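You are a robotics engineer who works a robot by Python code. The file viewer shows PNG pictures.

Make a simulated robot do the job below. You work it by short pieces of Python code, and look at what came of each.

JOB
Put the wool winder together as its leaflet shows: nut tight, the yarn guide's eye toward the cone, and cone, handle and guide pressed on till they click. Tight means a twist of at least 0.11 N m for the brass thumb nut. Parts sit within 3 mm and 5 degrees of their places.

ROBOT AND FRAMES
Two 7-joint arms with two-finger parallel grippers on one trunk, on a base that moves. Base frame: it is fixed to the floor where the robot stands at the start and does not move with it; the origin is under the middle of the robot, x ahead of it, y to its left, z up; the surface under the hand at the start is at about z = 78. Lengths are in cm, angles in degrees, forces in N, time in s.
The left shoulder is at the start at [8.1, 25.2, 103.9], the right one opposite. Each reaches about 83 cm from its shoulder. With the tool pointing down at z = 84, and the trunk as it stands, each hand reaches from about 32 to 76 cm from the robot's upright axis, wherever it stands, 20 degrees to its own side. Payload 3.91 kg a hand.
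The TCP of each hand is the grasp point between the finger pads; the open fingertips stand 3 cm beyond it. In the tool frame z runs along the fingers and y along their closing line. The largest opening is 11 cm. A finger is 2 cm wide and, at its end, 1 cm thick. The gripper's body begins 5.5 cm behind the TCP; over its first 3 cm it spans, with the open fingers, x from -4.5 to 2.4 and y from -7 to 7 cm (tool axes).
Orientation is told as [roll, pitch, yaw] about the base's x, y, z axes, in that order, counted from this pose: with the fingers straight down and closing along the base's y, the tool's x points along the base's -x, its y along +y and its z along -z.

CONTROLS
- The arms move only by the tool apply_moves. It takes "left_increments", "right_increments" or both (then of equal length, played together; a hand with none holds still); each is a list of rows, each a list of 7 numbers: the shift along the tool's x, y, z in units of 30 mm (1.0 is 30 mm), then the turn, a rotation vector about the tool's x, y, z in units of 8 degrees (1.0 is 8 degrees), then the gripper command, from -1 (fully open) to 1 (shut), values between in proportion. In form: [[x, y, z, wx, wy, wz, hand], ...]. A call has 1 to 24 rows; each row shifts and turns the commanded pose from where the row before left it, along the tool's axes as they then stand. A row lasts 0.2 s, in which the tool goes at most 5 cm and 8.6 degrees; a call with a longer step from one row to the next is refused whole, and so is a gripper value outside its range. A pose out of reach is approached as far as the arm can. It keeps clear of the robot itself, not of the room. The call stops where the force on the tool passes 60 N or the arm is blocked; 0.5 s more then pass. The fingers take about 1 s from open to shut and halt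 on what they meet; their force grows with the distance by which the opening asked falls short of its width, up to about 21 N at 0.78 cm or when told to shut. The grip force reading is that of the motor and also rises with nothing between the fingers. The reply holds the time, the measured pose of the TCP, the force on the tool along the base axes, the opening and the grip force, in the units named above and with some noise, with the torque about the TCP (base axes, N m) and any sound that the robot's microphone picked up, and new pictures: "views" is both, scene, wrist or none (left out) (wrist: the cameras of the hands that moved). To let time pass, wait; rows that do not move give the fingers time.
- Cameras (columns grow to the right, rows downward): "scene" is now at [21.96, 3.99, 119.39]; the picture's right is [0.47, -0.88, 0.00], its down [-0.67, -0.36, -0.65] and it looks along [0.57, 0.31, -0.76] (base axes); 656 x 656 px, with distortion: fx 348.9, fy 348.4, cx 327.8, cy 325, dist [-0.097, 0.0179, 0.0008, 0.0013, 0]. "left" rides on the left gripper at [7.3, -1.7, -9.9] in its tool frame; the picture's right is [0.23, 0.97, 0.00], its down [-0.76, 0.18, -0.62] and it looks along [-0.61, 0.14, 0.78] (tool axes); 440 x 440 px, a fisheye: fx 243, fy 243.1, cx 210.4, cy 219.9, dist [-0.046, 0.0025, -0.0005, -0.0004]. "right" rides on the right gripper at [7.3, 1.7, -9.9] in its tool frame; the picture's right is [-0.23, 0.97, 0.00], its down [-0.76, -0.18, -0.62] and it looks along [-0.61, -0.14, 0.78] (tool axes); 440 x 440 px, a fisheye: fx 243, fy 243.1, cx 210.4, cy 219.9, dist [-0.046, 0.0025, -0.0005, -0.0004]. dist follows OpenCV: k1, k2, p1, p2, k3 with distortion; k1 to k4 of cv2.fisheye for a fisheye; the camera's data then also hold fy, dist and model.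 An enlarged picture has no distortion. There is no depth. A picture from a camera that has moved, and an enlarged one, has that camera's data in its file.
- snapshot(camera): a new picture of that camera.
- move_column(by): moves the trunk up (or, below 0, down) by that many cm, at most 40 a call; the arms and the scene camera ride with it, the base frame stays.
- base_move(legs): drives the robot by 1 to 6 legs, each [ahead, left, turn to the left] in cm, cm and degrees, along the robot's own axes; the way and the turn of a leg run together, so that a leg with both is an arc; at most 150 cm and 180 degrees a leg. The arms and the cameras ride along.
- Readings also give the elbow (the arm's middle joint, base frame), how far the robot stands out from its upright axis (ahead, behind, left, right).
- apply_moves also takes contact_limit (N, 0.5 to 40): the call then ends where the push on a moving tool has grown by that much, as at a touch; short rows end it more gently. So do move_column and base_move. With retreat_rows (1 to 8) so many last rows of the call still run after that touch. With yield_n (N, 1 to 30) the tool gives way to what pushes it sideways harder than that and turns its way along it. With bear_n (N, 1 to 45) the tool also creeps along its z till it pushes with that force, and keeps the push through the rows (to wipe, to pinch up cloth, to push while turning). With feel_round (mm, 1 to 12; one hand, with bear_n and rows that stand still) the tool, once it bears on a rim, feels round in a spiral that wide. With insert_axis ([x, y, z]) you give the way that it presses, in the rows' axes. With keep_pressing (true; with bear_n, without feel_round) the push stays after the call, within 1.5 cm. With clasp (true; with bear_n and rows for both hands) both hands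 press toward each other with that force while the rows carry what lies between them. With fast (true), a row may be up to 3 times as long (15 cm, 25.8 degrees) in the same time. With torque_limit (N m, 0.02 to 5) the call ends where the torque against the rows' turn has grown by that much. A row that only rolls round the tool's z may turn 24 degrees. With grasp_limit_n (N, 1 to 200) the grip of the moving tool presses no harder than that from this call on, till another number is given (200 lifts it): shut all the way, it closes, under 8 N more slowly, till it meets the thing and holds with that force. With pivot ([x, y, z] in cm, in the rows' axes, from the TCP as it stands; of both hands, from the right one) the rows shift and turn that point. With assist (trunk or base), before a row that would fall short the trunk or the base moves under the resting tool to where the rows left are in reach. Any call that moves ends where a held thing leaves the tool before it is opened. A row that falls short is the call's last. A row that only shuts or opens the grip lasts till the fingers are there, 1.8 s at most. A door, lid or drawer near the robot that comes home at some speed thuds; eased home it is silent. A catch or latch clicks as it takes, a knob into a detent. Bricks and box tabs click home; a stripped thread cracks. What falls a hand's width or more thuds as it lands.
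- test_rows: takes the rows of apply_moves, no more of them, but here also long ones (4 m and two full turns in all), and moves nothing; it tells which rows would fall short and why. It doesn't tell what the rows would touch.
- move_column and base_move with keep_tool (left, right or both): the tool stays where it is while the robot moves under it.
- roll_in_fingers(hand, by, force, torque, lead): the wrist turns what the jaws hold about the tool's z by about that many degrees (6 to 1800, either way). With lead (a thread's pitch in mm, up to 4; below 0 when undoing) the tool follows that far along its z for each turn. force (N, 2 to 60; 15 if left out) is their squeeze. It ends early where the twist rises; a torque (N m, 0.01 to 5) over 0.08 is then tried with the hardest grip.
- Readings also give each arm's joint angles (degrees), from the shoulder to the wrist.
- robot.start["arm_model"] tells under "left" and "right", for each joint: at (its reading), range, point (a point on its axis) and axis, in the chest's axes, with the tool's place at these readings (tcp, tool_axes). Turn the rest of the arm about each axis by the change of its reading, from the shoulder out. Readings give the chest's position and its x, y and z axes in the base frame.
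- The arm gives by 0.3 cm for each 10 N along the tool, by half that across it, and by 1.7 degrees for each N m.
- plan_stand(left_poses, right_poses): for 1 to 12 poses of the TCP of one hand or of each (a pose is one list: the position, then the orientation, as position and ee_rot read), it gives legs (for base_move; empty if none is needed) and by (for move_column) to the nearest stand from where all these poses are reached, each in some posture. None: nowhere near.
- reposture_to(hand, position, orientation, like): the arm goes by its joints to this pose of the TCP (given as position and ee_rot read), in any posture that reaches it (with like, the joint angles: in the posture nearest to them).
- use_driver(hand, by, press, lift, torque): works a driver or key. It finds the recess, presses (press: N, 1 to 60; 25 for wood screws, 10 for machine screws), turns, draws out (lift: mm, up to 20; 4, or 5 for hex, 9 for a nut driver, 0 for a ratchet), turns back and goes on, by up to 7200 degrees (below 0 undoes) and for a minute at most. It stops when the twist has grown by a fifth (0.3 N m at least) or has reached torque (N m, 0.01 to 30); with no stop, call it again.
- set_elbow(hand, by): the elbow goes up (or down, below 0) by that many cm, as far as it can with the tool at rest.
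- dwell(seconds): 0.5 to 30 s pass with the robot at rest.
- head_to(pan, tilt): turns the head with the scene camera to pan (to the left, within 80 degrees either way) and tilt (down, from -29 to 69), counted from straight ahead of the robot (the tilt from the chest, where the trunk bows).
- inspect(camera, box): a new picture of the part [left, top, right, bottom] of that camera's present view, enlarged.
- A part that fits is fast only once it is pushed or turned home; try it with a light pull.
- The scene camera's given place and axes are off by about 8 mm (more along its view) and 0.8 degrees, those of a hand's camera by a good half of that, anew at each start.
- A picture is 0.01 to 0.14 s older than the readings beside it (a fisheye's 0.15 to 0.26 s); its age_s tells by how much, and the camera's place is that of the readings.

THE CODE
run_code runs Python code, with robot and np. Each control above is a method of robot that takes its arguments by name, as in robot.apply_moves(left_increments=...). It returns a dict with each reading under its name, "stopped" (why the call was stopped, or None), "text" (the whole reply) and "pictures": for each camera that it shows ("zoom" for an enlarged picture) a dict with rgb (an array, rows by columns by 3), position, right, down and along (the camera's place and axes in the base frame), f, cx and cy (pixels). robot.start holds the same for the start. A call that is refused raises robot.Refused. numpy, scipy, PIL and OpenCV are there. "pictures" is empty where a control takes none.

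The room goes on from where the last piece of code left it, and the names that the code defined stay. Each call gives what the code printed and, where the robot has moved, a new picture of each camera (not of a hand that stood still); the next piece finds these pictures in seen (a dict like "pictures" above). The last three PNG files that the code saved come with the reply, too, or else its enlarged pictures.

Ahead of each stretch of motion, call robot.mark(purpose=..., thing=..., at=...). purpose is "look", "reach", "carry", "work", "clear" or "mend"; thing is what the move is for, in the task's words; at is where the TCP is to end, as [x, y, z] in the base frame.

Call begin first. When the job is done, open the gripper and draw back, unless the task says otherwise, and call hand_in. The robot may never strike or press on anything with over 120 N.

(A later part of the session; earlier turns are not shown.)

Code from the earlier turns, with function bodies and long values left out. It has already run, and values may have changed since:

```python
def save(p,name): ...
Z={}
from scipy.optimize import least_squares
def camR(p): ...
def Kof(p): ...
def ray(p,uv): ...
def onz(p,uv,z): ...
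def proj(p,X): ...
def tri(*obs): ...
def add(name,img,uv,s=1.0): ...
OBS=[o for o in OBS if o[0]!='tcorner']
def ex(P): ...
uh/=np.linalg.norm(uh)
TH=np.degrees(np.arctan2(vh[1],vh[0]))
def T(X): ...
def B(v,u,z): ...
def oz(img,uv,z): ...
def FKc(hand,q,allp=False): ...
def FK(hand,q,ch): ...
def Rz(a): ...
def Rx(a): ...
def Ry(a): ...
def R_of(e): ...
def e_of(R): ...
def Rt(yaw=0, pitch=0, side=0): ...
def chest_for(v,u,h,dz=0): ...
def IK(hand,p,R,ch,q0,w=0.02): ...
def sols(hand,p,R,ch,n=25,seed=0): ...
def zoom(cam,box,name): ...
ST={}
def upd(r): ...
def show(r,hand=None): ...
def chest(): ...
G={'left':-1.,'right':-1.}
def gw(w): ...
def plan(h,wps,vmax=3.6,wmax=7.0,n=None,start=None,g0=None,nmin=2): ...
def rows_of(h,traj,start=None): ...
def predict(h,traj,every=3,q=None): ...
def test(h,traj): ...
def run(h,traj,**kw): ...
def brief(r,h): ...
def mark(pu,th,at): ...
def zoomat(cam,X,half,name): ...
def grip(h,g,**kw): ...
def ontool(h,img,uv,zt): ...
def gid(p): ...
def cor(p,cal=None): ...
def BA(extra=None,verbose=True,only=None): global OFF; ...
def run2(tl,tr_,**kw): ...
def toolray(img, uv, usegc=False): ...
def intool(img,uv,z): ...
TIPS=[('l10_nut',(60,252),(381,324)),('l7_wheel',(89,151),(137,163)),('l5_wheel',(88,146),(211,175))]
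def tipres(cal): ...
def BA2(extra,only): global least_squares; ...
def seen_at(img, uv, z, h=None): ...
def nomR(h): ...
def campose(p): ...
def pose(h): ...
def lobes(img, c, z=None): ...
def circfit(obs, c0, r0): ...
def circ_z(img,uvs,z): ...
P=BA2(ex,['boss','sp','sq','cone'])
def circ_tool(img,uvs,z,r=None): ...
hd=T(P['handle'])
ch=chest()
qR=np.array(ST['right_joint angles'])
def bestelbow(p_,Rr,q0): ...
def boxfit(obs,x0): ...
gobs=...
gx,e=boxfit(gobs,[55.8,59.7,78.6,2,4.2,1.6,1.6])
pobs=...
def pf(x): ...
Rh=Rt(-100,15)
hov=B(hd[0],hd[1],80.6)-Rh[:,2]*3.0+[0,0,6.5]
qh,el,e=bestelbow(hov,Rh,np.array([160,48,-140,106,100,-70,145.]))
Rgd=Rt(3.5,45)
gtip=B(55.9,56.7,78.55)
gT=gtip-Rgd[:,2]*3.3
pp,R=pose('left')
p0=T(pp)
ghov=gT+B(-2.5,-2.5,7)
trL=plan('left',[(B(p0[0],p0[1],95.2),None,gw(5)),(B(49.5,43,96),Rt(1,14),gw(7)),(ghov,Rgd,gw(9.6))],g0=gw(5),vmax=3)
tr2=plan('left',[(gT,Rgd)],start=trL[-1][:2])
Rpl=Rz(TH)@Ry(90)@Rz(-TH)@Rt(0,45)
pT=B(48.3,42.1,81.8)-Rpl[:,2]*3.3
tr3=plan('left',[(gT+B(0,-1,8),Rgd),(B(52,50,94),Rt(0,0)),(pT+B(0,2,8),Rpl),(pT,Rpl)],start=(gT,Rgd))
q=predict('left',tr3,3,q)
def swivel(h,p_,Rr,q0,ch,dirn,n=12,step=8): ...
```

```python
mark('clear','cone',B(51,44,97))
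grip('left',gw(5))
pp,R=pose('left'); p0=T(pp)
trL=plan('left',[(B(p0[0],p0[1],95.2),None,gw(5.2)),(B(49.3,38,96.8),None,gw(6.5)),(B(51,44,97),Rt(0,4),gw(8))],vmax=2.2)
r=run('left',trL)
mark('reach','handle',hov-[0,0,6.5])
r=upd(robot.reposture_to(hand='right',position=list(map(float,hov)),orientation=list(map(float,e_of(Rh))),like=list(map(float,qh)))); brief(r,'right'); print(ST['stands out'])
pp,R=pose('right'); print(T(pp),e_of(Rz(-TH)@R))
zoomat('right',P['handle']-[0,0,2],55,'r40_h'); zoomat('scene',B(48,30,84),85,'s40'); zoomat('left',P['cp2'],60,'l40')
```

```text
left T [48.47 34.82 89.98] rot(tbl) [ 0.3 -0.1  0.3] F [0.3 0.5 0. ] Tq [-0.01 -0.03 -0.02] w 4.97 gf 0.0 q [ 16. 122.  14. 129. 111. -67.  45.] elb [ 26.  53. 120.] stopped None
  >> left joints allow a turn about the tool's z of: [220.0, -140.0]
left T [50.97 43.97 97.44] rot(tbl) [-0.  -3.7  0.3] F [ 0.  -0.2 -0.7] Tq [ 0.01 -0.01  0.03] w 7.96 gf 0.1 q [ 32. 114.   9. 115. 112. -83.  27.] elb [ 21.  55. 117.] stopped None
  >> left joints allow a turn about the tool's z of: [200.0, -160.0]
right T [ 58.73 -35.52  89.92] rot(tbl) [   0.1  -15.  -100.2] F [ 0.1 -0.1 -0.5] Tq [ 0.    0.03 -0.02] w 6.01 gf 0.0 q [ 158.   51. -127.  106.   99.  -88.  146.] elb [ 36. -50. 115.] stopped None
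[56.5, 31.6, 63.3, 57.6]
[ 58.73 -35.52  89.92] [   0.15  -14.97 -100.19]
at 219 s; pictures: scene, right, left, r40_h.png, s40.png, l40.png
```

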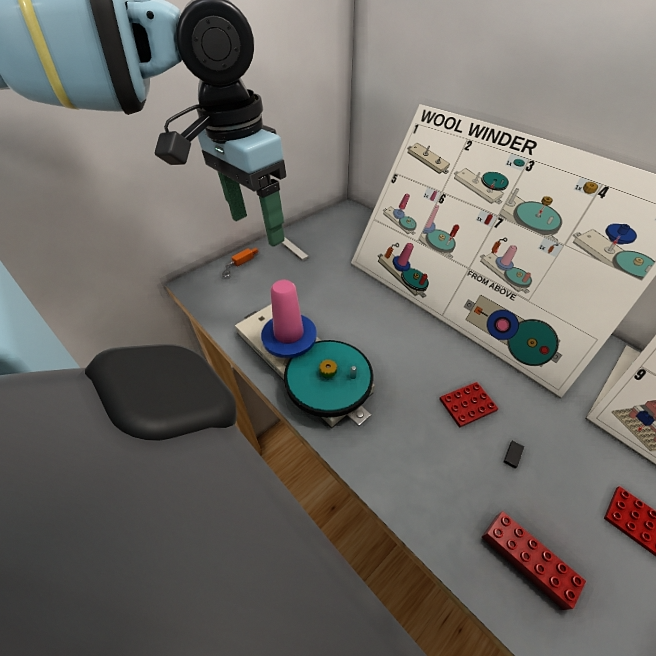

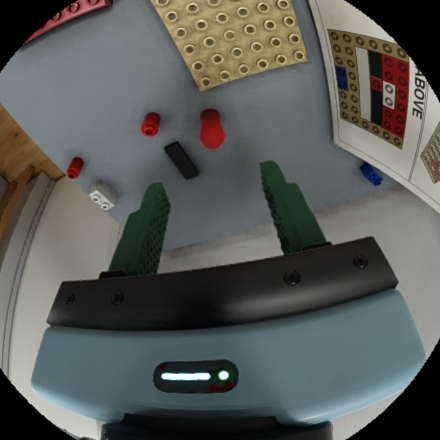

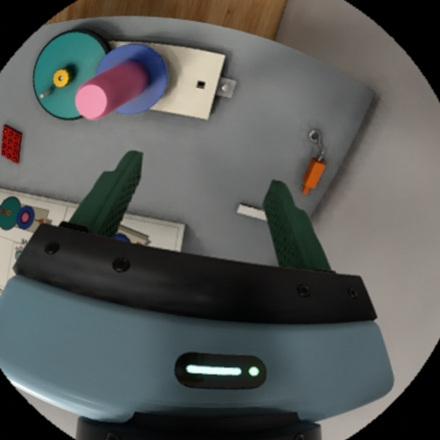

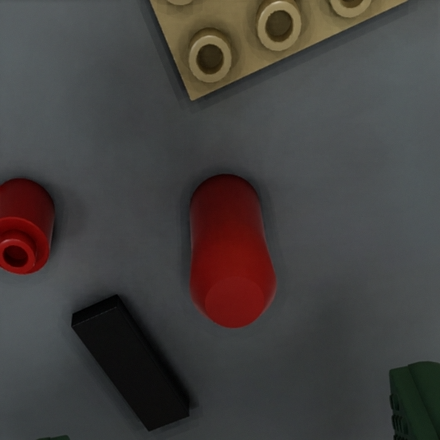

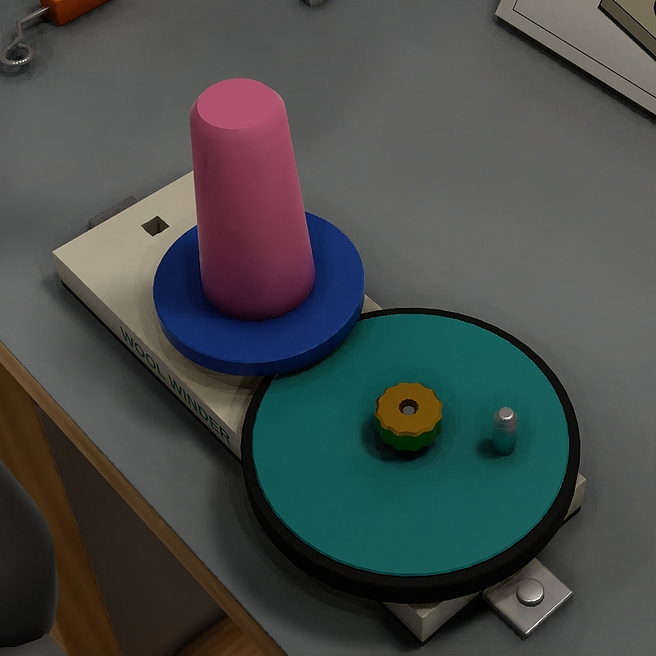

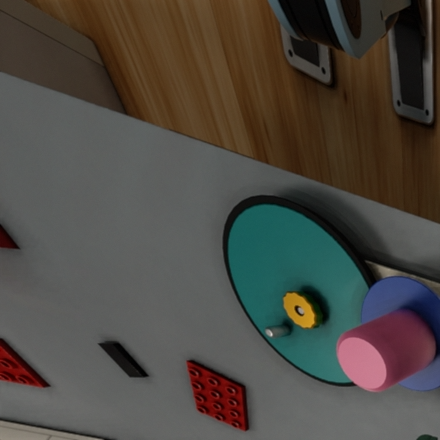

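```python
r=upd(robot.set_elbow(hand='right',by=4)); brief(r,'right'); print(ST['stands out'],T(np.array(ST['right_elbow'])))
pp,R=pose('right'); print(T(pp),e_of(Rz(-TH)@R))
zoomat('right',P['handle']-[0,0,2],45,'r41_h'); zoom('right',[130,130,310,310],'r41_tips'); zoom('right',[55,100,175,220],'r41_b')
```

```text
right T [ 58.82 -35.47  89.97] rot(tbl) [   0.1  -15.  -100.1] F [ 0.6  0.5 -1. ] Tq [-0.02 -0.02  0.  ] w 6.01 gf 0.1 q [ 167.   45. -142.  106.  106.  -79.  144.] elb [ 36. -48. 119.] stopped None
[56.5, 31.6, 63.3, 55.6] [ 36.18 -47.59 119.08]
[ 58.82 -35.47  89.97] [   0.14  -14.97 -100.06]
at 220 s; pictures: scene, r41_h.png, r41_tips.png, r41_b.png
```

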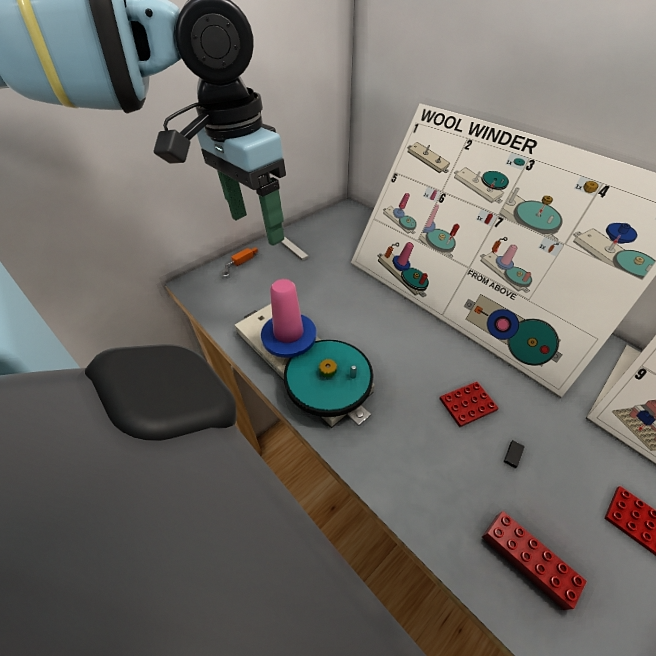

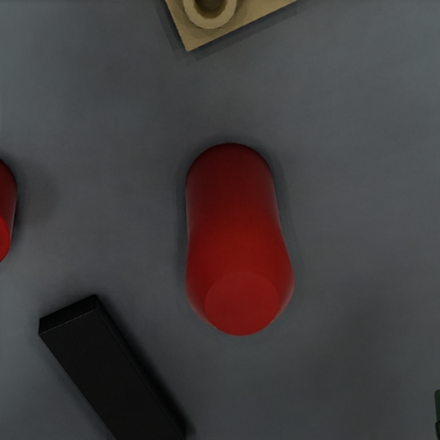

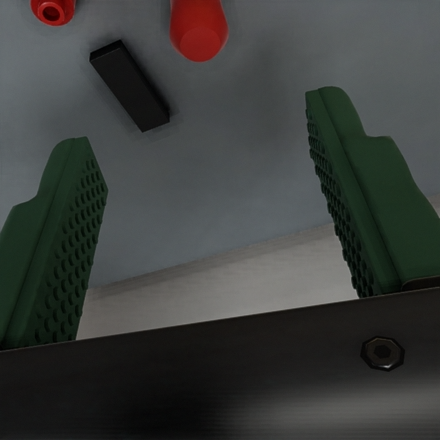

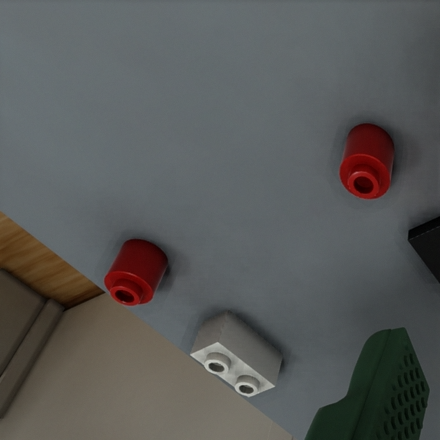

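```python
TIPS.append(('r41_tips',(87,137),(305,92)))
for n,img,uv in [('handle','r41_h',(242,303.5)),('handle','r40_h',(234,302)),('rb1','r40_h',(15.5,255.5)),('rb1','r41_b',(363,185)),('rb2','r41_b',(125,296)),('wb1','r41_b',(216.5,366.5)),('wb2','r41_b',(247,389)),
 ('btA','r41_h',(38,334)),('btA','s2_handle',(230,215)),('btA','s_right',(262,235))]: add(n,img,uv)
OBS=[o for o in OBS if o[0]!='btA']
P=BA2(ex,['handle','rb1','rb2','cp2'])
print('tips',intool('r41_tips',(87,137),3),intool('r41_tips',(305,92),3))
H=seen_at('r41_h',(242,303.5),P['handle'][2]); print(T(H))
print('foot',circ_z('r41_h',[(187,180),(275,180),(231,143),(200,155),(262,154)],77.78),'bulge',circ_z('r41_h',[(186,282),(294,278),(240,334)],81.4))
hd=T(P['handle'])
for yaw,pit in [(-100,15),(-106,20),(-110,23)]:
    Rr=Rt(yaw,pit); t_=B(hd[0],hd[1],80.7)-Rr[:,2]*1.9
    print(yaw,pit,T(t_)); predict('right',plan('right',[(t_,Rr)],vmax=1.5),9)
```

```text
scene [ 0.43 -0.16  0.14  0.32 -0.3  -0.07] +- [0.08 0.11 0.09 0.11 0.09 0.07]
left [ 0.34  0.22  0.29 -0.16 -0.21 -0.23] +- [0.04 0.07 0.11 0.14 0.13 0.11]
right [-0.24 -0.17 -0.01 -0.17  0.17 -0.39] +- [0.06 0.1  0.11 0.2  0.16 0.16]
   scene [-0.01 -0.   -0.    0.01 -0.02  0.01]
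   left [-0.01  0.01 -0.02  0.06 -0.05 -0.04]
   right [-0.03  0.    0.02 -0.04 -0.07 -0.  ]
   right [ 0.01 -0.02 -0.02  0.08  0.03 -0.04]
handle [ 58.83 -36.58  81.95] +- [0.08 0.1  0.15]
rb1 [ 54.06 -34.4   80.07] +- [0.07 0.08 0.15]
rb2 [ 43.89 -34.57  80.07] +- [0.08 0.08 0.15]
cp2 [50.38 23.65 83.08] +- [0.05 0.06 0.14]
rms 0.5807476899409155 [('stud', 's3_base', 1.7), ('c1', 's_base', 1.5), ('spb', 'l13_sp', 1.5), ('c4', 'l3_base', 1.4), ('spb', 'l18_sp', 1.3), ('handle', 'r3_handle', 1.3)]
tips [ 1.   -3.03  3.  ] [1.02 3.02 3.  ]
[ 58.9  -36.57  81.95]
foot (array([ 58.85, -36.62,  77.78]), np.float64(0.951)) bulge (array([ 58.82, -36.62,  81.4 ]), np.float64(1.042))
-100 15 [ 58.91 -36.09  82.54]
6 [ 58.9 -36.1  82.5] [ 159.   44. -144.  106.  100.  -71.  148.] elbow [ 38. -48. 116.] 0.0
-106 20 [ 59.01 -35.95  82.49]
6 [ 59.  -36.   82.5] [ 158.   40. -145.  104.  101.  -74.  154.] elbow [ 40. -46. 117.] 0.0
-110 23 [ 59.08 -35.88  82.45]
7 [ 59.1 -35.9  82.4] [ 157.   38. -145.  102.  103.  -76.  158.] elbow [ 41. -45. 117.] 0.0
at 220 s; pictures: none, as the robot has not moved
```

```python
G['right']=gw(6)
Rh=Rt(-106,20); cr=B(58.86,-36.59,81.1); tgt=cr-Rh[:,2]*(3.3-1.45)
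mark('reach','handle',tgt)
tr=plan('right',[(tgt-Rh[:,2]*3.2,Rh,gw(4.2)),(tgt,Rh,gw(3.5))],vmax=1.5)
r=run('right',tr); print(ST['stands out'])
pp,R=pose('right'); print(T(pp),e_of(Rz(-TH)@R),R.T@(P['handle']-pp))
zoomat('right',P['handle']-[0,0,1.5],55,'r42_h')
```

```text
right T [ 59.07 -35.97  83.  ] rot(tbl) [  -0.4  -20.1 -105.8] F [-0.7 -0.5 -0.2] Tq [-0.01 -0.01  0.  ] w 3.59 gf 0.1 q [ 147.   49. -127.  103.   92.  -87.  155.] elb [ 39. -49. 112.] stopped None
  >> right joints allow a turn about the tool's z of: [20.0, -320.0]
[57.8, 31.6, 63.3, 56.6]
[ 59.07 -35.97  83.  ] [  -0.43  -20.06 -105.76] [-0.25 -0.06  1.21]
at 222 s; pictures: scene, right, r42_h.png
```

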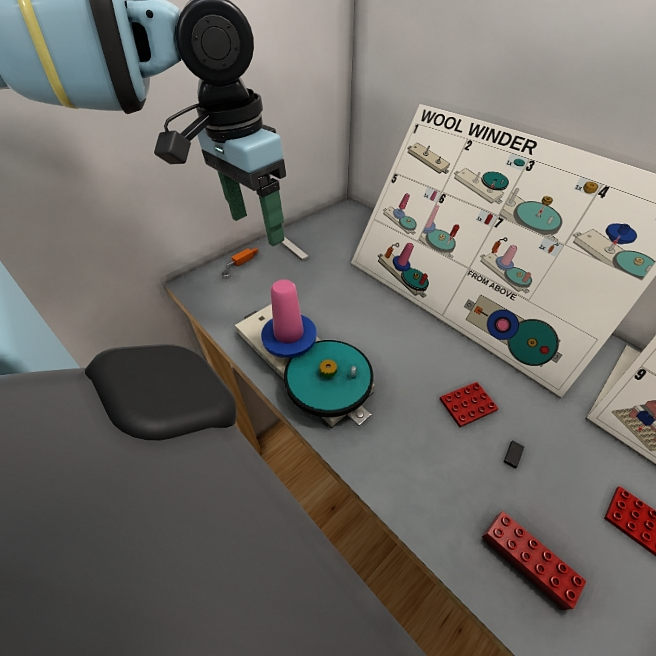

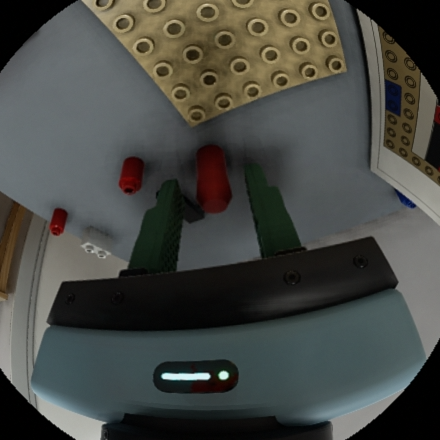

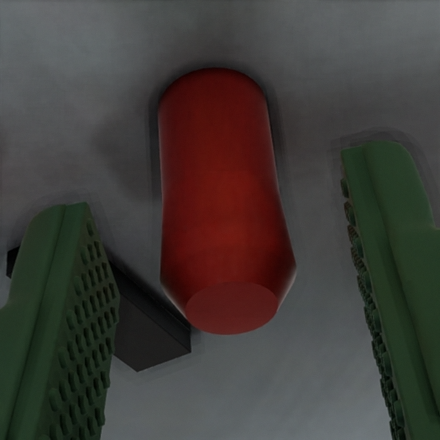

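```python
print(intool('r42_h',(232,308),1.21))
grip('right',1.); print(ST['stands out'])
pp,R=pose('right'); Rg_h=R.copy(); zg=pp[2]; p0=T(pp); print(p0)
zoomat('right',pp+R@[0,0,2.5],55,'r43_h')
cp=T(P['cp2'])
mark('carry','handle',B(cp[0]-.4,cp[1]-.5,86.3))
tr=plan('right',[(B(p0[0],p0[1]+.2,85.3),None),(B(58.3,-31,90),Rz(8)@Rg_h),(B(56.5,-18,92.5),Rz(45)@Rg_h)],vmax=2.4)
r=run('right',tr); print(ST['stands out'])
pp,R=pose('right'); print(T(pp),e_of(Rz(-TH)@R))
zoomat('right',pp+R@[0,0,2.5],55,'r44_h')
```

```text
[-0.27  0.03  1.21]
right T [ 59.07 -35.98  82.99] rot(tbl) [  -0.5  -20.1 -105.8] F [-0.7 -0.6  0.7] Tq [0.01 0.04 0.02] w 1.93 gf 21.0 q [ 147.   49. -127.  103.   92.  -87.  155.] elb [ 39. -49. 112.] stopped None
  >> right joints allow a turn about the tool's z of: [20.0, -320.0]
[57.8, 31.6, 63.3, 56.6]
[ 59.07 -35.98  82.99]
right T [ 56.4 -18.   92.2] rot(tbl) [ -0.1 -20.3 -60.8] F [-0.2 -0.2 -0.2] Tq [-0.05 -0.    0.02] w 1.93 gf 21.5 q [ 151.   32. -110.  116.   95.  -92.  139.] elb [ 44. -41. 116.] stopped None
  >> right joints allow a turn about the tool's z of: [30.0, -310.0]
[52.6, 31.6, 63.3, 47.7]
[ 56.4 -18.   92.2] [ -0.14 -20.31 -60.83]
at 225 s; pictures: scene, right, r43_h.png, r44_h.png
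```

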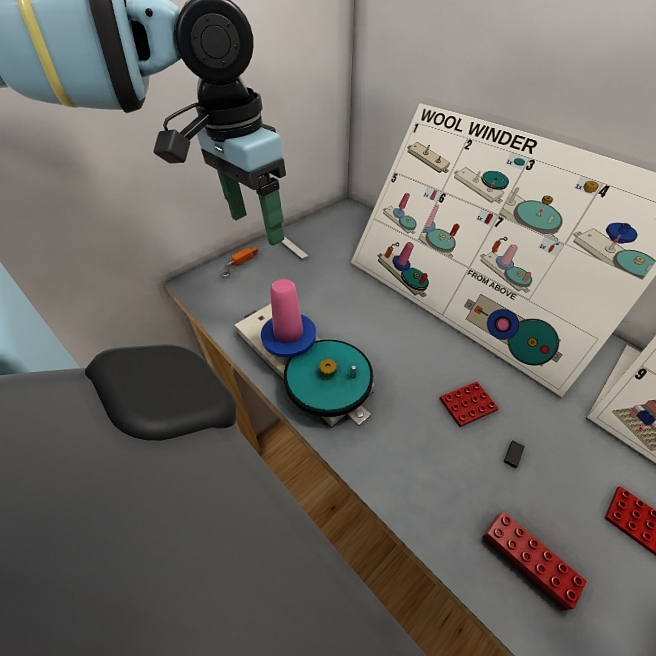

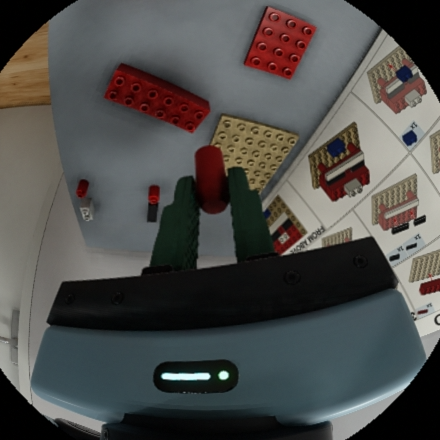

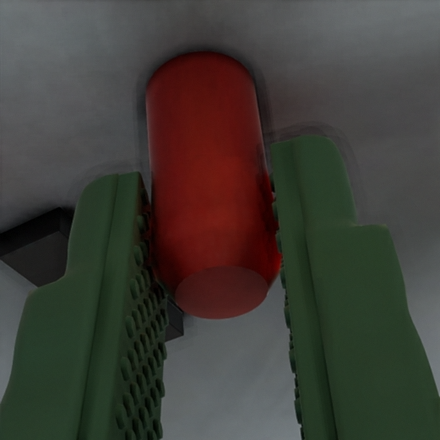

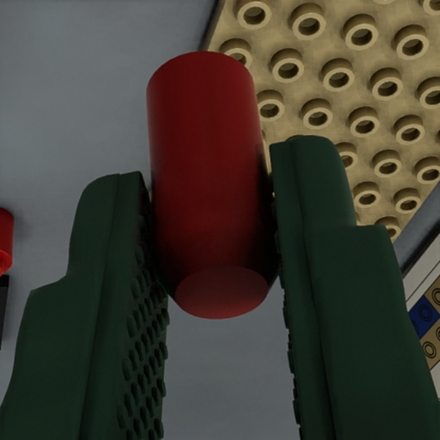

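```python
hax=Rg_h.T@np.array([0,0,-1.]); ht=intool('r44_h',(221,292),1.21); hb=ht+hax*4.18; print(ht,hax,hb)
def circ_plane(img,uvs,c,n,r):
    X=[]
    for uv in uvs:
        o,d=toolray(img,uv); X.append(o+d*((c-o)@n)/(d@n))
    X=np.array(X); s=least_squares(lambda x:np.r_[np.linalg.norm(X-x,axis=1)-r,10*(x-c)@n],c); return s.x,np.abs(s.fun).max()
hb2,e=circ_plane('r44_h',[(202,52),(147,92),(255,85),(165,62),(238,59)],hb,hax,.93); print(hb2,e)
hb=(hb+hb2)/2
Rf=Rz(151)@Rg_h
tgt=P['cp2']+[0,0,.6]-Rf@hb; tt=T(tgt); print(tt)
tr=plan('right',[(B(53,4,93),Rz(105)@Rg_h),(B(tt[0]+.2,tt[1]-3,91),Rz(146)@Rg_h),(tgt,Rf)],vmax=3.3)
print(len(tr)); predict('right',tr,4); test('right',tr)
```

```text
[-0.29 -0.03  1.21] [0.34 0.01 0.94] [ 1.15 -0.    5.14]
[ 1.16 -0.03  5.13] 0.0273100178377762
[49.86 23.21 88.89]
18
3 [ 55.4 -10.9  92.8] [ 150.   24. -105.  116.   94.  -89.  129.] elbow [ 46. -36. 117.] 0.0
7 [53.8 -0.7 93. ] [ 148.   11. -100.  112.   92.  -84.  111.] elbow [ 47. -29. 117.] 0.01
11 [51.9  9.6 92.8] [145.  -1. -97. 103.  89. -78.  89.] elbow [ 48. -22. 116.] 0.01
15 [50.  20.9 90.7] [140. -16. -95.  86.  88. -72.  62.] elbow [ 47. -14. 112.] 0.02
17 [49.9 23.2 88.9] [138. -19. -96.  81.  88. -70.  57.] elbow [ 47. -12. 111.] 0.0
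right hand would fall short: row 16, 17, 18 (row 16: the arm would meet the robot's body; short by 2.0 cm and 4.0 degrees; no clear posture reaches the last pose from here; it does with the base 7.1 cm ahead and 7.1 to the left; it does with the tool turned by [6.0, 13.0, 5.0] degrees about the base axes; with assist the robot looks for a place from which the rows are in reach)
at 225 s; pictures: scene
```

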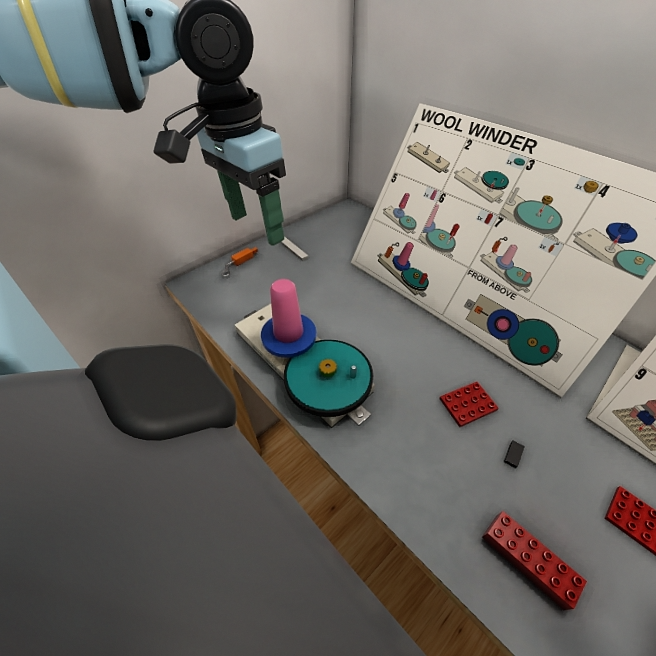

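```python
for yaw in (60,75,90,105):
    Rf=Rz(yaw+105.8)@Rg_h
    tgt=P['cp2']+[0,0,.6]-Rf@hb; tt=T(tgt); fin=B(48.3,22.95,81.05)-Rf@hb
    tr=[(B(53,4,93),Rz(105)@Rg_h,1.),(B(tt[0]+.2,tt[1]-3,91),Rz(yaw+100)@Rg_h,1.),(tgt,Rf,1.),(tgt-[0,0,2.6],Rf,1.),(fin,Rf,1.)]
    print(yaw,tt); test('right',tr)
    q=np.array([138,-19,-96,81,88,-70,102-yaw],float); q,e=IK('right',tgt,Rf,chest(),q); print('   ',q.round())
```

```text
60 [49.99 23.09 88.89]
right hand would fall short: row 3, 4 (row 3: the arm would meet the robot's body; short by 2.4 cm and 4.0 degrees; the last pose is in reach with the trunk moved by 5.0 cm; with assist the robot looks for a place from which the rows are in reach)
    [136. -17. -95.  82.  89. -68.  40.]
75 [50.15 23.01 88.89]
right hand would fall short: row 3 (row 3: the arm would meet the robot's body; short by 2.3 cm and 4.0 degrees; another posture of the arm reaches the last pose; with assist the robot looks for a place from which the rows are in reach)
    [133. -15. -93.  81.  92. -67.  22.]
90 [50.32 22.97 88.89]
every row is in reach
    [130. -15. -91.  78.  96. -68.   2.]
105 [50.5  22.98 88.89]
right hand would fall short: row 3, 4 (row 3: the arm would meet the robot's body; short by 1.6 cm and 2.0 degrees; another posture of the arm reaches the last pose; with assist the robot looks for a place from which the rows are in reach)
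    [128. -15. -89.  74. 100. -71. -17.]
at 225 s; pictures: scene
```

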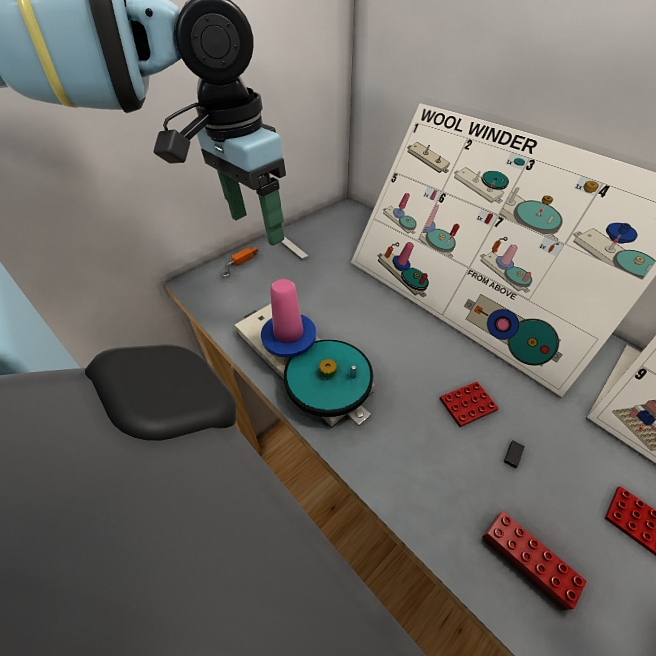

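```python
chn=chest(); rb_=np.array(ST['robot x, y, heading']); Rb0=Rz(rb_[2]); chl=(Rb0.T@(chn[0]-[rb_[0],rb_[1],0]),Rb0.T@chn[1]); print(chl[0])
def chest_for(v,u,h): R=Rz(TH+h); return (B(v,u,0)+R@chl[0],R@chl[1])
for st_ in [(12,-5,15),(13,-6,18),(15,-6,20),(11,-4,12)]:
    c=chest_for(*st_); print(st_)
    for yaw in (55,75):
        Rf=Rz(yaw+105.8)@Rg_h; tgt=P['cp2']+[0,0,.6]-Rf@hb
        q,e=IK('right',tgt,Rf,c,np.array([138,-10,-96,81,88,-70,102-yaw+st_[2]],float),.005); print('  R',yaw,q.round(),round(e,2))
    q,e=IK('left',gT,Rgd,c,np.array([70,105,-60,100,58,-30,42.]),.005); print('  Lpick',q.round(),T(FK('left',q,c)[2][3]).round(),round(e,2))
    t,R_,pts,_=FK('left',q,c); a=pts[5]-pts[1]; a/=np.linalg.norm(a); cc=pts[1]+a*((pts[3]-pts[1])@a); rad=np.linalg.norm(pts[3]-cc); print('     max elbow u',round(T(cc)[1]+rad*np.sqrt(1-(a@uh)**2),1))
    q,e=IK('left',pT,Rpl,c,np.array([-21,130,19,88,136,-95,13.]),.005); print('  Lplace',q.round(),T(FK('left',q,c)[2][3]).round(),round(e,2))
```

```text
[  6.42  -0.05 104.73]
(12, -5, 15)
  R 55 [138.  -9. -98.  90.  86. -70.  61.] 0.0
  R 75 [135.  -6. -96.  90.  89. -67.  38.] 0.0
  Lpick [ 77.  85. -56. 103.  75. -34.  12.] [ 10.  55. 101.] 0.0
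     max elbow u 54.7
  Lplace [ -37.  147.   41.   73.  128. -105.    9.] [ 36.  44. 111.] 0.0
(13, -6, 18)
  R 55 [139.  -8. -98.  92.  86. -71.  65.] 0.0
  R 75 [136.  -4. -96.  92.  88. -67.  41.] 0.0
  Lpick [ 80.  80. -56. 101.  76. -37.   8.] [10. 53. 99.] 0.0
     max elbow u 53.8
  Lplace [ -42.  147.   51.   71.  122. -110.   10.] [ 36.  45. 109.] 0.0
(15, -6, 20)
  R 55 [140.  -7. -98.  96.  86. -71.  70.] 0.0
  R 75 [137.  -3. -96.  96.  87. -68.  47.] 0.0
  Lpick [ 80.  80. -56. 102.  76. -37.   7.] [10. 53. 99.] 0.0
     max elbow u 53.7
  Lplace [ -41.  147.   51.   74.  121. -110.   12.] [ 36.  45. 109.] 0.0
(11, -4, 12)
  R 55 [138. -10. -97.  88.  87. -70.  58.] 0.0
  R 75 [135.  -7. -95.  88.  89. -67.  34.] 0.0
  Lpick [ 74.  89. -56. 105.  73. -31.  17.] [ 10.  56. 102.] 0.0
     max elbow u 55.6
  Lplace [ -33.  147.   33.   75.  132. -102.    8.] [ 37.  44. 113.] 0.0
at 225 s; pictures: none, as the robot has not moved
```

```python
def short(h,tr):
    return robot.test_rows(**{h+'_increments':rows_of(h,tr,start=PS)})['text'][:150]
PS=pose('right')
for yaw in (80,88,96):
    Rf=Rz(yaw+105.8)@Rg_h
    tgt=P['cp2']+[0,0,.5]-Rf@hb; tt=T(tgt); fin=B(48.3,22.95,81.05)-Rf@hb
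    tr=plan('right',[(B(53.5,3,90),Rz(120)@Rg_h),(B(tt[0]+.3,tt[1]-3.5,89.3),Rz(yaw+100)@Rg_h),(tgt,Rf)],vmax=3.3,wmax=8.2,n=20,start=PS)
    for ex_ in (0,1,2.5):
        print(yaw,ex_,short('right',tr+[(tgt+B(0,ex_,0),Rf,1.),(tgt+B(0,ex_,-2.6),Rf,1.),(fin+B(0,ex_,0),Rf,1.),(fin+B(0,ex_,2.5),Rf,1.)]))
```

```text
80 0 right hand would fall short: row 19 (row 19: the arm would meet the robot's body; short by 1.1 cm and 2.0 degrees; another posture of the arm reaches 
80 1 right hand would fall short: row 19, 20, 21 (row 19: the arm would meet the robot's body; short by 1.1 cm and 2.0 degrees; the last pose is in reach w
80 2.5 right hand would fall short: row 19, 20, 21 (row 19: the arm would meet the robot's body; short by 1.1 cm and 2.0 degrees; no clear posture reaches th
88 0 right hand would fall short: row 19 (row 19: the arm would meet the robot's body; short by 0.6 cm and 1.0 degrees; another posture of the arm reaches 
88 1 right hand would fall short: row 19, 20, 21 (row 19: the arm would meet the robot's body; short by 0.6 cm and 1.0 degrees; the last pose is in reach w
88 2.5 right hand would fall short: row 19, 20, 21 (row 19: the arm would meet the robot's body; short by 0.6 cm and 1.0 degrees; no clear posture reaches th
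96 0 right hand would fall short: row 19, 20, 21 (row 19: the arm would meet the robot's body; short by 0.5 cm and 1.0 degrees; another posture of the arm 
96 1 right hand would fall short: row 19, 20, 21, 22, 23, 24 (row 19: the arm would meet the robot's body; short by 0.5 cm and 1.0 degrees; the last pose i
96 2.5 right hand would fall short: row 19, 20, 21, 22, 23, 24 (row 19: the arm would meet the robot's body; short by 0.5 cm and 1.0 degrees; no clear postur
at 225 s; pictures: scene
```

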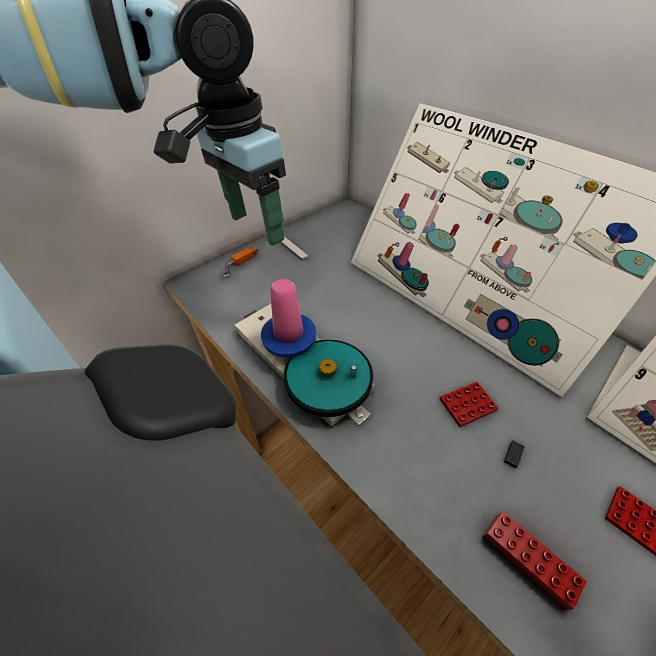

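```python
def Rplace(pit): return Rz(TH)@Ry(90)@Rz(-TH)@Rt(0,pit)
for st_ in [(13,-5,13),(14.5,-5.5,13),(15,-5,11),(16,-6,14)]:
    c=chest_for(*st_); print(st_)
    Rf=Rz(75+105.8)@Rg_h; tgt=P['cp2']+[0,0,.6]-Rf@hb
    q,e=IK('right',tgt,Rf,c,np.array([138,-10,-96,81,88,-70,102-75+st_[2]],float),.005); print('  R',q.round(),round(e,2))
    Rgd=Rt(3.5,48); gT=gtip-Rgd[:,2]*3.3; Rpl=Rplace(48); pT=B(48.3,42.1,81.8)-Rpl[:,2]*3.3
    q,e=IK('left',gT,Rgd,c,np.array([70,105,-60,100,58,-30,42.]),.005); 
    t,R_,pts,_=FK('left',q,c); a=pts[5]-pts[1]; a/=np.linalg.norm(a); cc=pts[1]+a*((pts[3]-pts[1])@a); rad=np.linalg.norm(pts[3]-cc); print('  Lpick',q.round(),T(pts[3]).round(),'max elbow u',round(T(cc)[1]+rad*np.sqrt(1-(a@uh)**2),1))
    for dz in (0,4):
        q,e=IK('left',pT+[0,0,dz],Rpl,c,np.array([-21,130,19,88,136,-95,13.]),.005); print('  Lplace',q.round(),T(FK('left',q,c)[2][3]).round(),round(e,2))
```

```text
(13, -5, 13)
  R [135.  -9. -95.  89.  89. -67.  38.] 0.0
  Lpick [ 72.  92. -57. 107.  73. -24.  16.] [ 10.  54. 103.] max elbow u 54.4
  Lplace [-27. 147.  27.  81. 134. -95.   7.] [ 37.  44. 115.] 0.0
  Lplace [ -23.  146.   28.   82.  135. -100.    7.] [ 36.  44. 117.] 0.0
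(14.5, -5.5, 13)
  R [135. -10. -95.  90.  88. -67.  40.] 0.0
  Lpick [ 70.  95. -58. 108.  76. -21.  14.] [ 11.  54. 105.] max elbow u 53.7
  Lplace [-26. 145.  26.  85. 133. -95.   8.] [ 38.  44. 115.] 0.0
  Lplace [-21. 144.  27.  86. 134. -99.   8.] [ 36.  44. 117.] 0.0
(15, -5, 11)
  R [136. -12. -95.  90.  89. -67.  40.] 0.0
  Lpick [ 67. 100. -59. 110.  74. -17.  19.] [ 12.  54. 107.] max elbow u 53.8
  Lplace [-23. 141.  25.  89. 132. -93.  10.] [ 38.  45. 116.] 0.0
  Lplace [-18. 141.  25.  90. 133. -98.  10.] [ 37.  45. 118.] 0.0
(16, -6, 14)
  R [136. -11. -95.  91.  88. -68.  43.] 0.0
  Lpick [ 70.  95. -58. 108.  79. -20.  11.] [ 11.  53. 105.] max elbow u 53.1
  Lplace [-25. 144.  26.  87. 132. -94.   8.] [ 38.  44. 116.] 0.0
  Lplace [-20. 143.  26.  88. 133. -98.   8.] [ 37.  44. 118.] 0.0
at 225 s; pictures: none, as the robot has not moved
```

```python
d=Rz(rb_[2]).T@(B(12.5,-4.5,0)-[rb_[0],rb_[1],0]); th=np.radians(TH+14-rb_[2])
V=np.array([[np.sin(th),-(1-np.cos(th))],[1-np.cos(th),np.sin(th)]])/th; al=np.linalg.solve(V,d[:2]); print(al,np.degrees(th))
mark('carry','handle',B(cp[0]-.2,cp[1]-.6,86.3))
r=upd(robot.base_move(legs=[[float(al[0]),float(al[1]),float(np.degrees(th))]])); brief(r,'left'); brief(r,'right'); print(ST['robot x, y, heading'],ST['stands out'])
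zoomat('scene',B(48,30,83),85,'s45'); zoomat('left',B(48,38,80),60,'l45')
for n in ['sq','c4','nut3','cp2','tab']: print(n,proj(cor(Z['s45']),P[n]),proj(cor(Z['l45']),P[n]))
```

```text
[ 2.89 -4.8 ] 14.285209607267305
left T [42.22 48.36 97.38] rot(tbl) [-0.  -3.8 14.4] F [-0.  -0.6 -0.1] Tq [-0.02 -0.   -0.01] w 7.96 gf 0.2 q [ 32. 114.   8. 115. 112. -82.  27.] elb [ 10.  52. 117.] stopped None
right T [ 62.66 -10.28  92.16] rot(tbl) [ -0.1 -20.4 -46.8] F [-0.2  0.1  0.2] Tq [-0.    0.05  0.03] w 1.93 gf 21.1 q [ 151.   32. -110.  116.   95.  -92.  139.] elb [ 56. -36. 116.] stopped None
[13.17, 0.23, 34.0] [52.6, 31.6, 63.2, 47.7]
sq [[177.04 172.22]] [[363.27 325.93]]
c4 [[ 74.76 179.79]] [[418.49 269.97]]
nut3 [[391.16 403.91]] [[-44.93 167.08]]
cp2 [[490.26 431.74]] [[-123.65  186.12]]
tab [[483.25 618.65]] [[-138.09   67.59]]
at 227 s; pictures: scene, right, left, s45.png, l45.png
```

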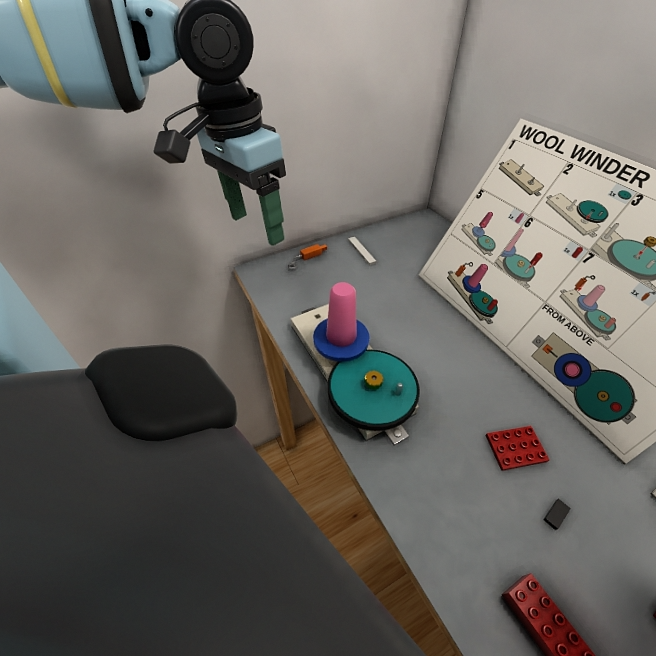

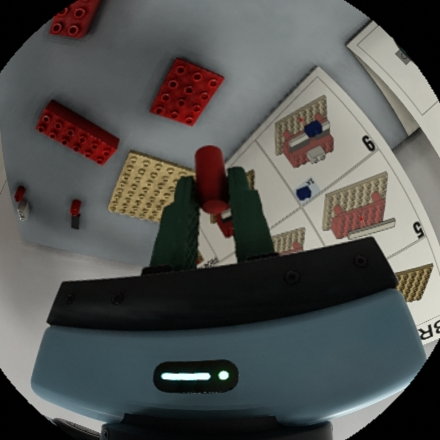

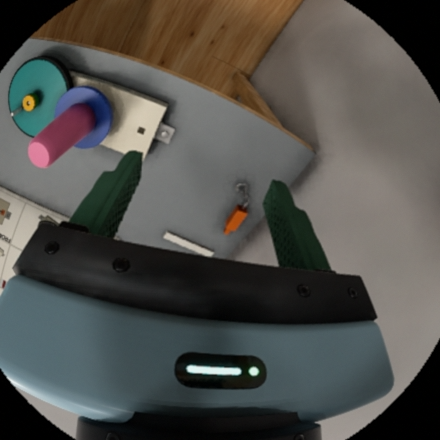

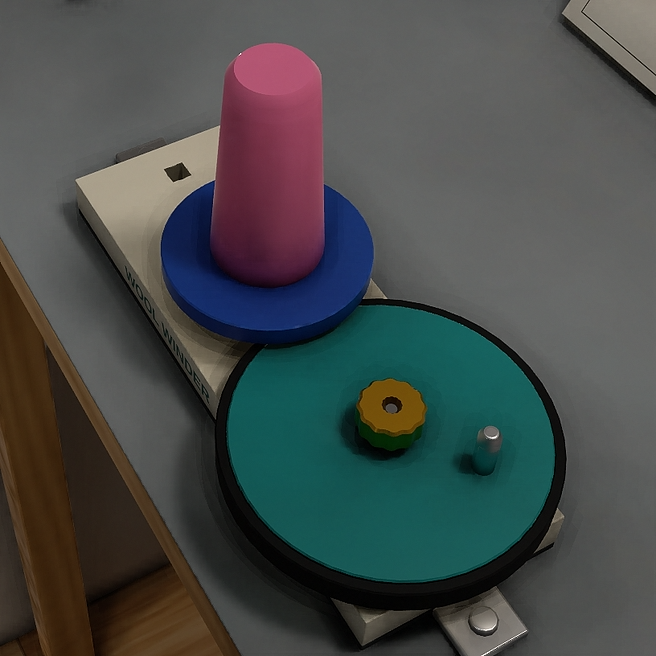

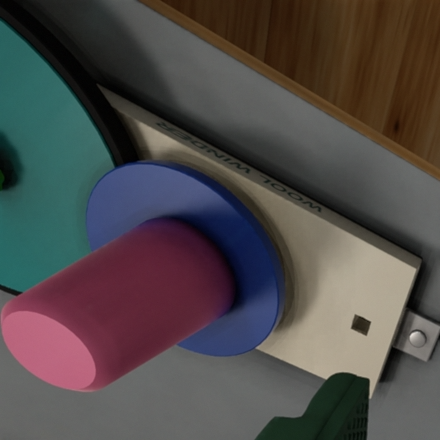

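```python
for n,img,uv in [('sq','s45',(177.5,172)),('c4','s45',(75.5,180)),('nut3','s45',(392,404)),('cp2','s45',(491.5,432.5)),('tab','s45',(484,619)),('sq','l45',(360.5,325)),('c4','l45',(417,269.5))]: add(n,img,uv)
PS=pose('right'); yaw=82
Rf=Rz(yaw+105.8)@Rg_h
tgt=P['cp2']+[0,0,.7]-Rf@hb; tt=T(tgt); fin=B(48.3,22.95,81.05)-Rf@hb
tr=plan('right',[(B(56,6,91.5),Rz(125)@Rg_h),(B(tt[0]+.7,tt[1]-3.2,90),Rz(yaw+100)@Rg_h),(tgt,Rf)],vmax=3.3,wmax=8,start=PS); print(len(tr))
res=[short('right',tr+[(tgt+B(0,ex_,0),Rf,1.),(tgt+B(0,ex_,-2.6),Rf,1.),(fin+B(0,ex_,0),Rf,1.),(fin+B(0,ex_,4),Rf,1.)]) for ex_ in (0,2)]; print(res)
if all(x.startswith('every row') for x in res):
    r=run('right',tr)
    pp,R=pose('right'); print(T(pp),e_of(Rz(-TH)@R),T(pp+R@hb))
    zoomat('right',P['cp2'],70,'r46'); zoomat('scene',P['cp2'],55,'s46'); zoomat('left',P['cp2'],38,'l46')
```

```text
19
['every row is in reach', 'every row is in reach']
right T [50.07 23.08 89.24] rot(tbl) [ -0.5 -20.3  81.8] F [0.2 0.7 0.2] Tq [-0.03 -0.01 -0.02] w 1.93 gf 21.5 q [134.  -5. -95.  91.  90. -66.  30.] elb [ 56. -14. 110.] stopped None
  >> right joints allow a turn about the tool's z of: [140.0, -200.0]
[50.07 23.08 89.24] [ -0.49 -20.27  81.85] [50.23 23.76 84.02]
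at 231 s; pictures: scene, right, r46.png, s46.png, l46.png
```

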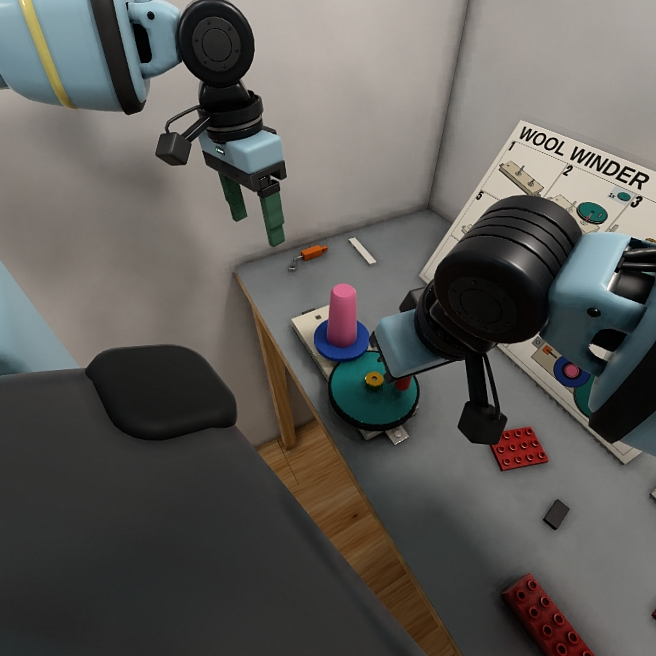

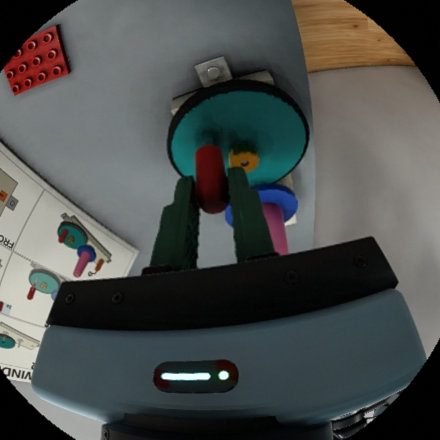

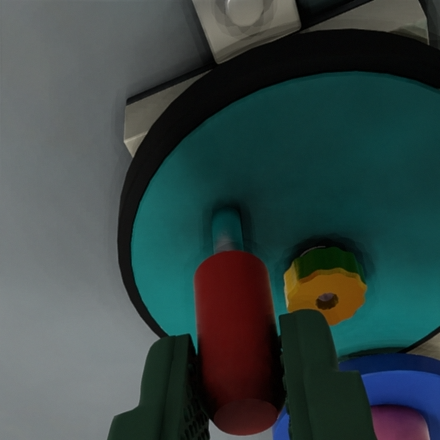

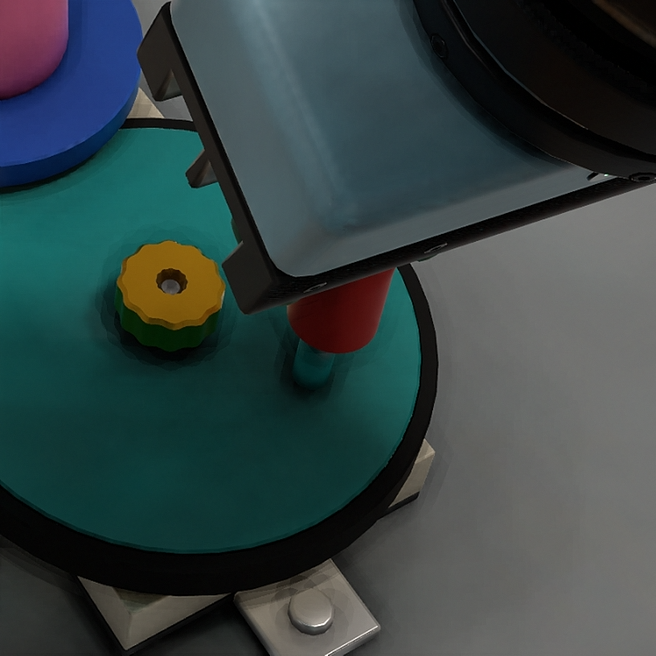

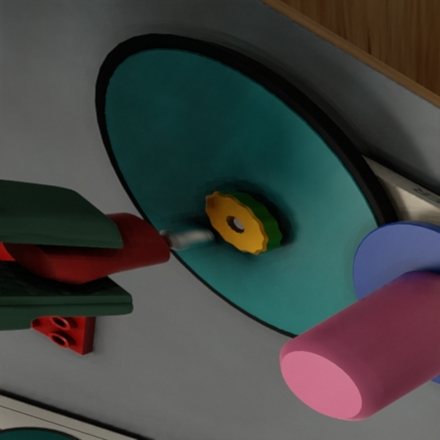

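```python
zoomat('right',P['cp2'],37,'r46b')
for n,img,uv in [('nut3','s46',(171.5,281.5)),('tab','s46',(311.5,611)),('nut3','r46',(326.5,301)),('tab','r46',(245,10)),('nut3','l46',(235,222.5)),('c2','r46',(123.5,141))]: add(n,img,uv,1.5)
P=BA2(ex,['nut3','cp2'])
def circ3(obs,c0,r):
    def f(x): return np.concatenate([[np.linalg.norm(onz(cor(Z[i]),uv,x[2])[:2]-x[:2])-r for uv in uvs] for i,uvs in obs])
    s=least_squares(f,c0); return s.x,np.abs(s.fun).max()
c,e=circ3([('s46',[(288,312),(378,322),(338,353),(305,343),(365,344)]),('r46',[(230,251),(196,275),(266,272),(210,256),(252,255)]),('l46',[(130,213),(170,256),(160,232)])],pp+R@hb,.93); print(T(c),e)
for z in (83.85,84.02): print(circ_z('s46',[(288,312),(378,322),(338,353),(305,343),(365,344)],z),circ_z('r46',[(230,251),(196,275),(266,272),(210,256),(252,255)],z))
for z in (81.1,82,83.08): print(z,proj(cor(Z['r46b']),[*P['cp2'][:2],z]),proj(cor(Z['s46']),[*P['cp2'][:2],z]),proj(cor(Z['l46']),[*P['cp2'][:2],z]))
print('handle axis',[proj(cor(Z['r46b']),pp+R@(hb+hax*d))[0] for d in (0,.9,2,2.9)])
```

```text
scene [ 0.43 -0.21  0.12  0.32 -0.33 -0.09] +- [0.08 0.11 0.09 0.11 0.09 0.07]
left [ 0.33  0.26  0.23 -0.15 -0.16 -0.26] +- [0.04 0.07 0.11 0.13 0.12 0.11]
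right [-0.26 -0.2  -0.12 -0.18  0.19 -0.42] +- [0.06 0.1  0.11 0.2  0.17 0.16]
   left [ 0.02  0.    0.01 -0.03  0.12  0.02]
   scene [-0.   -0.01  0.    0.03 -0.   -0.01]
   right [-0.06 -0.08 -0.09  0.55 -0.16 -0.08]
   left [ 0.    0.02  0.01 -0.08  0.05 -0.06]
nut3 [48.31 26.31 82.77] +- [0.04 0.05 0.13]
cp2 [50.36 23.65 83.17] +- [0.05 0.05 0.14]
rms 0.5890114723359536 [('tab', 'r46', 2.2), ('stud', 's3_base', 1.6), ('c1', 's_base', 1.6), ('spb', 'l13_sp', 1.5), ('c4', 'l3_base', 1.5), ('spb', 'l18_sp', 1.3)]
[50.27 23.4  83.91] 0.039141785101651005
(array([50.31, 23.43, 83.85]), np.float64(0.932)) (array([50.26, 23.41, 83.85]), np.float64(0.896))
(array([50.22, 23.35, 84.02]), np.float64(0.927)) (array([50.21, 23.26, 84.02]), np.float64(0.883))
81.1 [[225.   163.43]] [[309.04 377.03]] [[207.57 233.09]]
82 [[228.69 206.91]] [[315.01 354.63]] [[190.85 236.1 ]]
83.08 [[233.4 262.4]] [[322.41 326.85]] [[169.33 239.98]]
handle axis [array([250.43, 316.39]), array([245.91, 267.27]), array([240.71, 210.96]), array([236.72, 167.68])]
at 231 s; pictures: r46b.png
```

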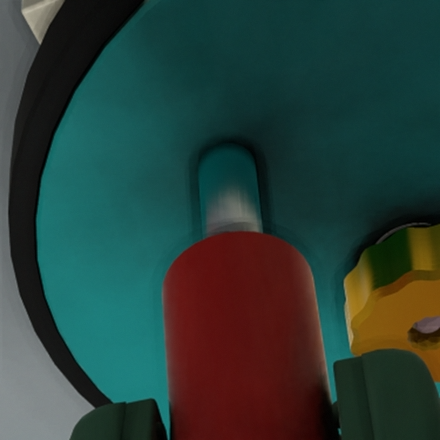

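```python
tr=plan('right',[(pp+B(.08,.22,-.35),Rf),(pp+B(.08,.22,-2.2),Rf)],vmax=.3)
r=run('right',tr,contact_limit=4)
pp,R=pose('right'); print(T(pp),e_of(Rz(-TH)@R),T(pp+R@hb))
zoomat('right',P['cp2'],50,'r47'); zoomat('scene',P['cp2'],55,'s47'); zoomat('left',P['cp2'],38,'l47')
```

```text
right T [50.54 23.48 86.87] rot(tbl) [ -0.2 -19.8  82.2] F [-0.4  0.7  0.1] Tq [ 0.03  0.04 -0.02] w 1.93 gf 20.7 q [134.  -6. -97.  90.  90. -64.  29.] elb [ 56. -13. 108.] stopped None
  >> right joints allow a turn about the tool's z of: [140.0, -200.0]
[50.54 23.48 86.87] [ -0.19 -19.78  82.23] [50.66 24.12 81.65]
at 234 s; pictures: scene, right, r47.png, s47.png, l47.png
```

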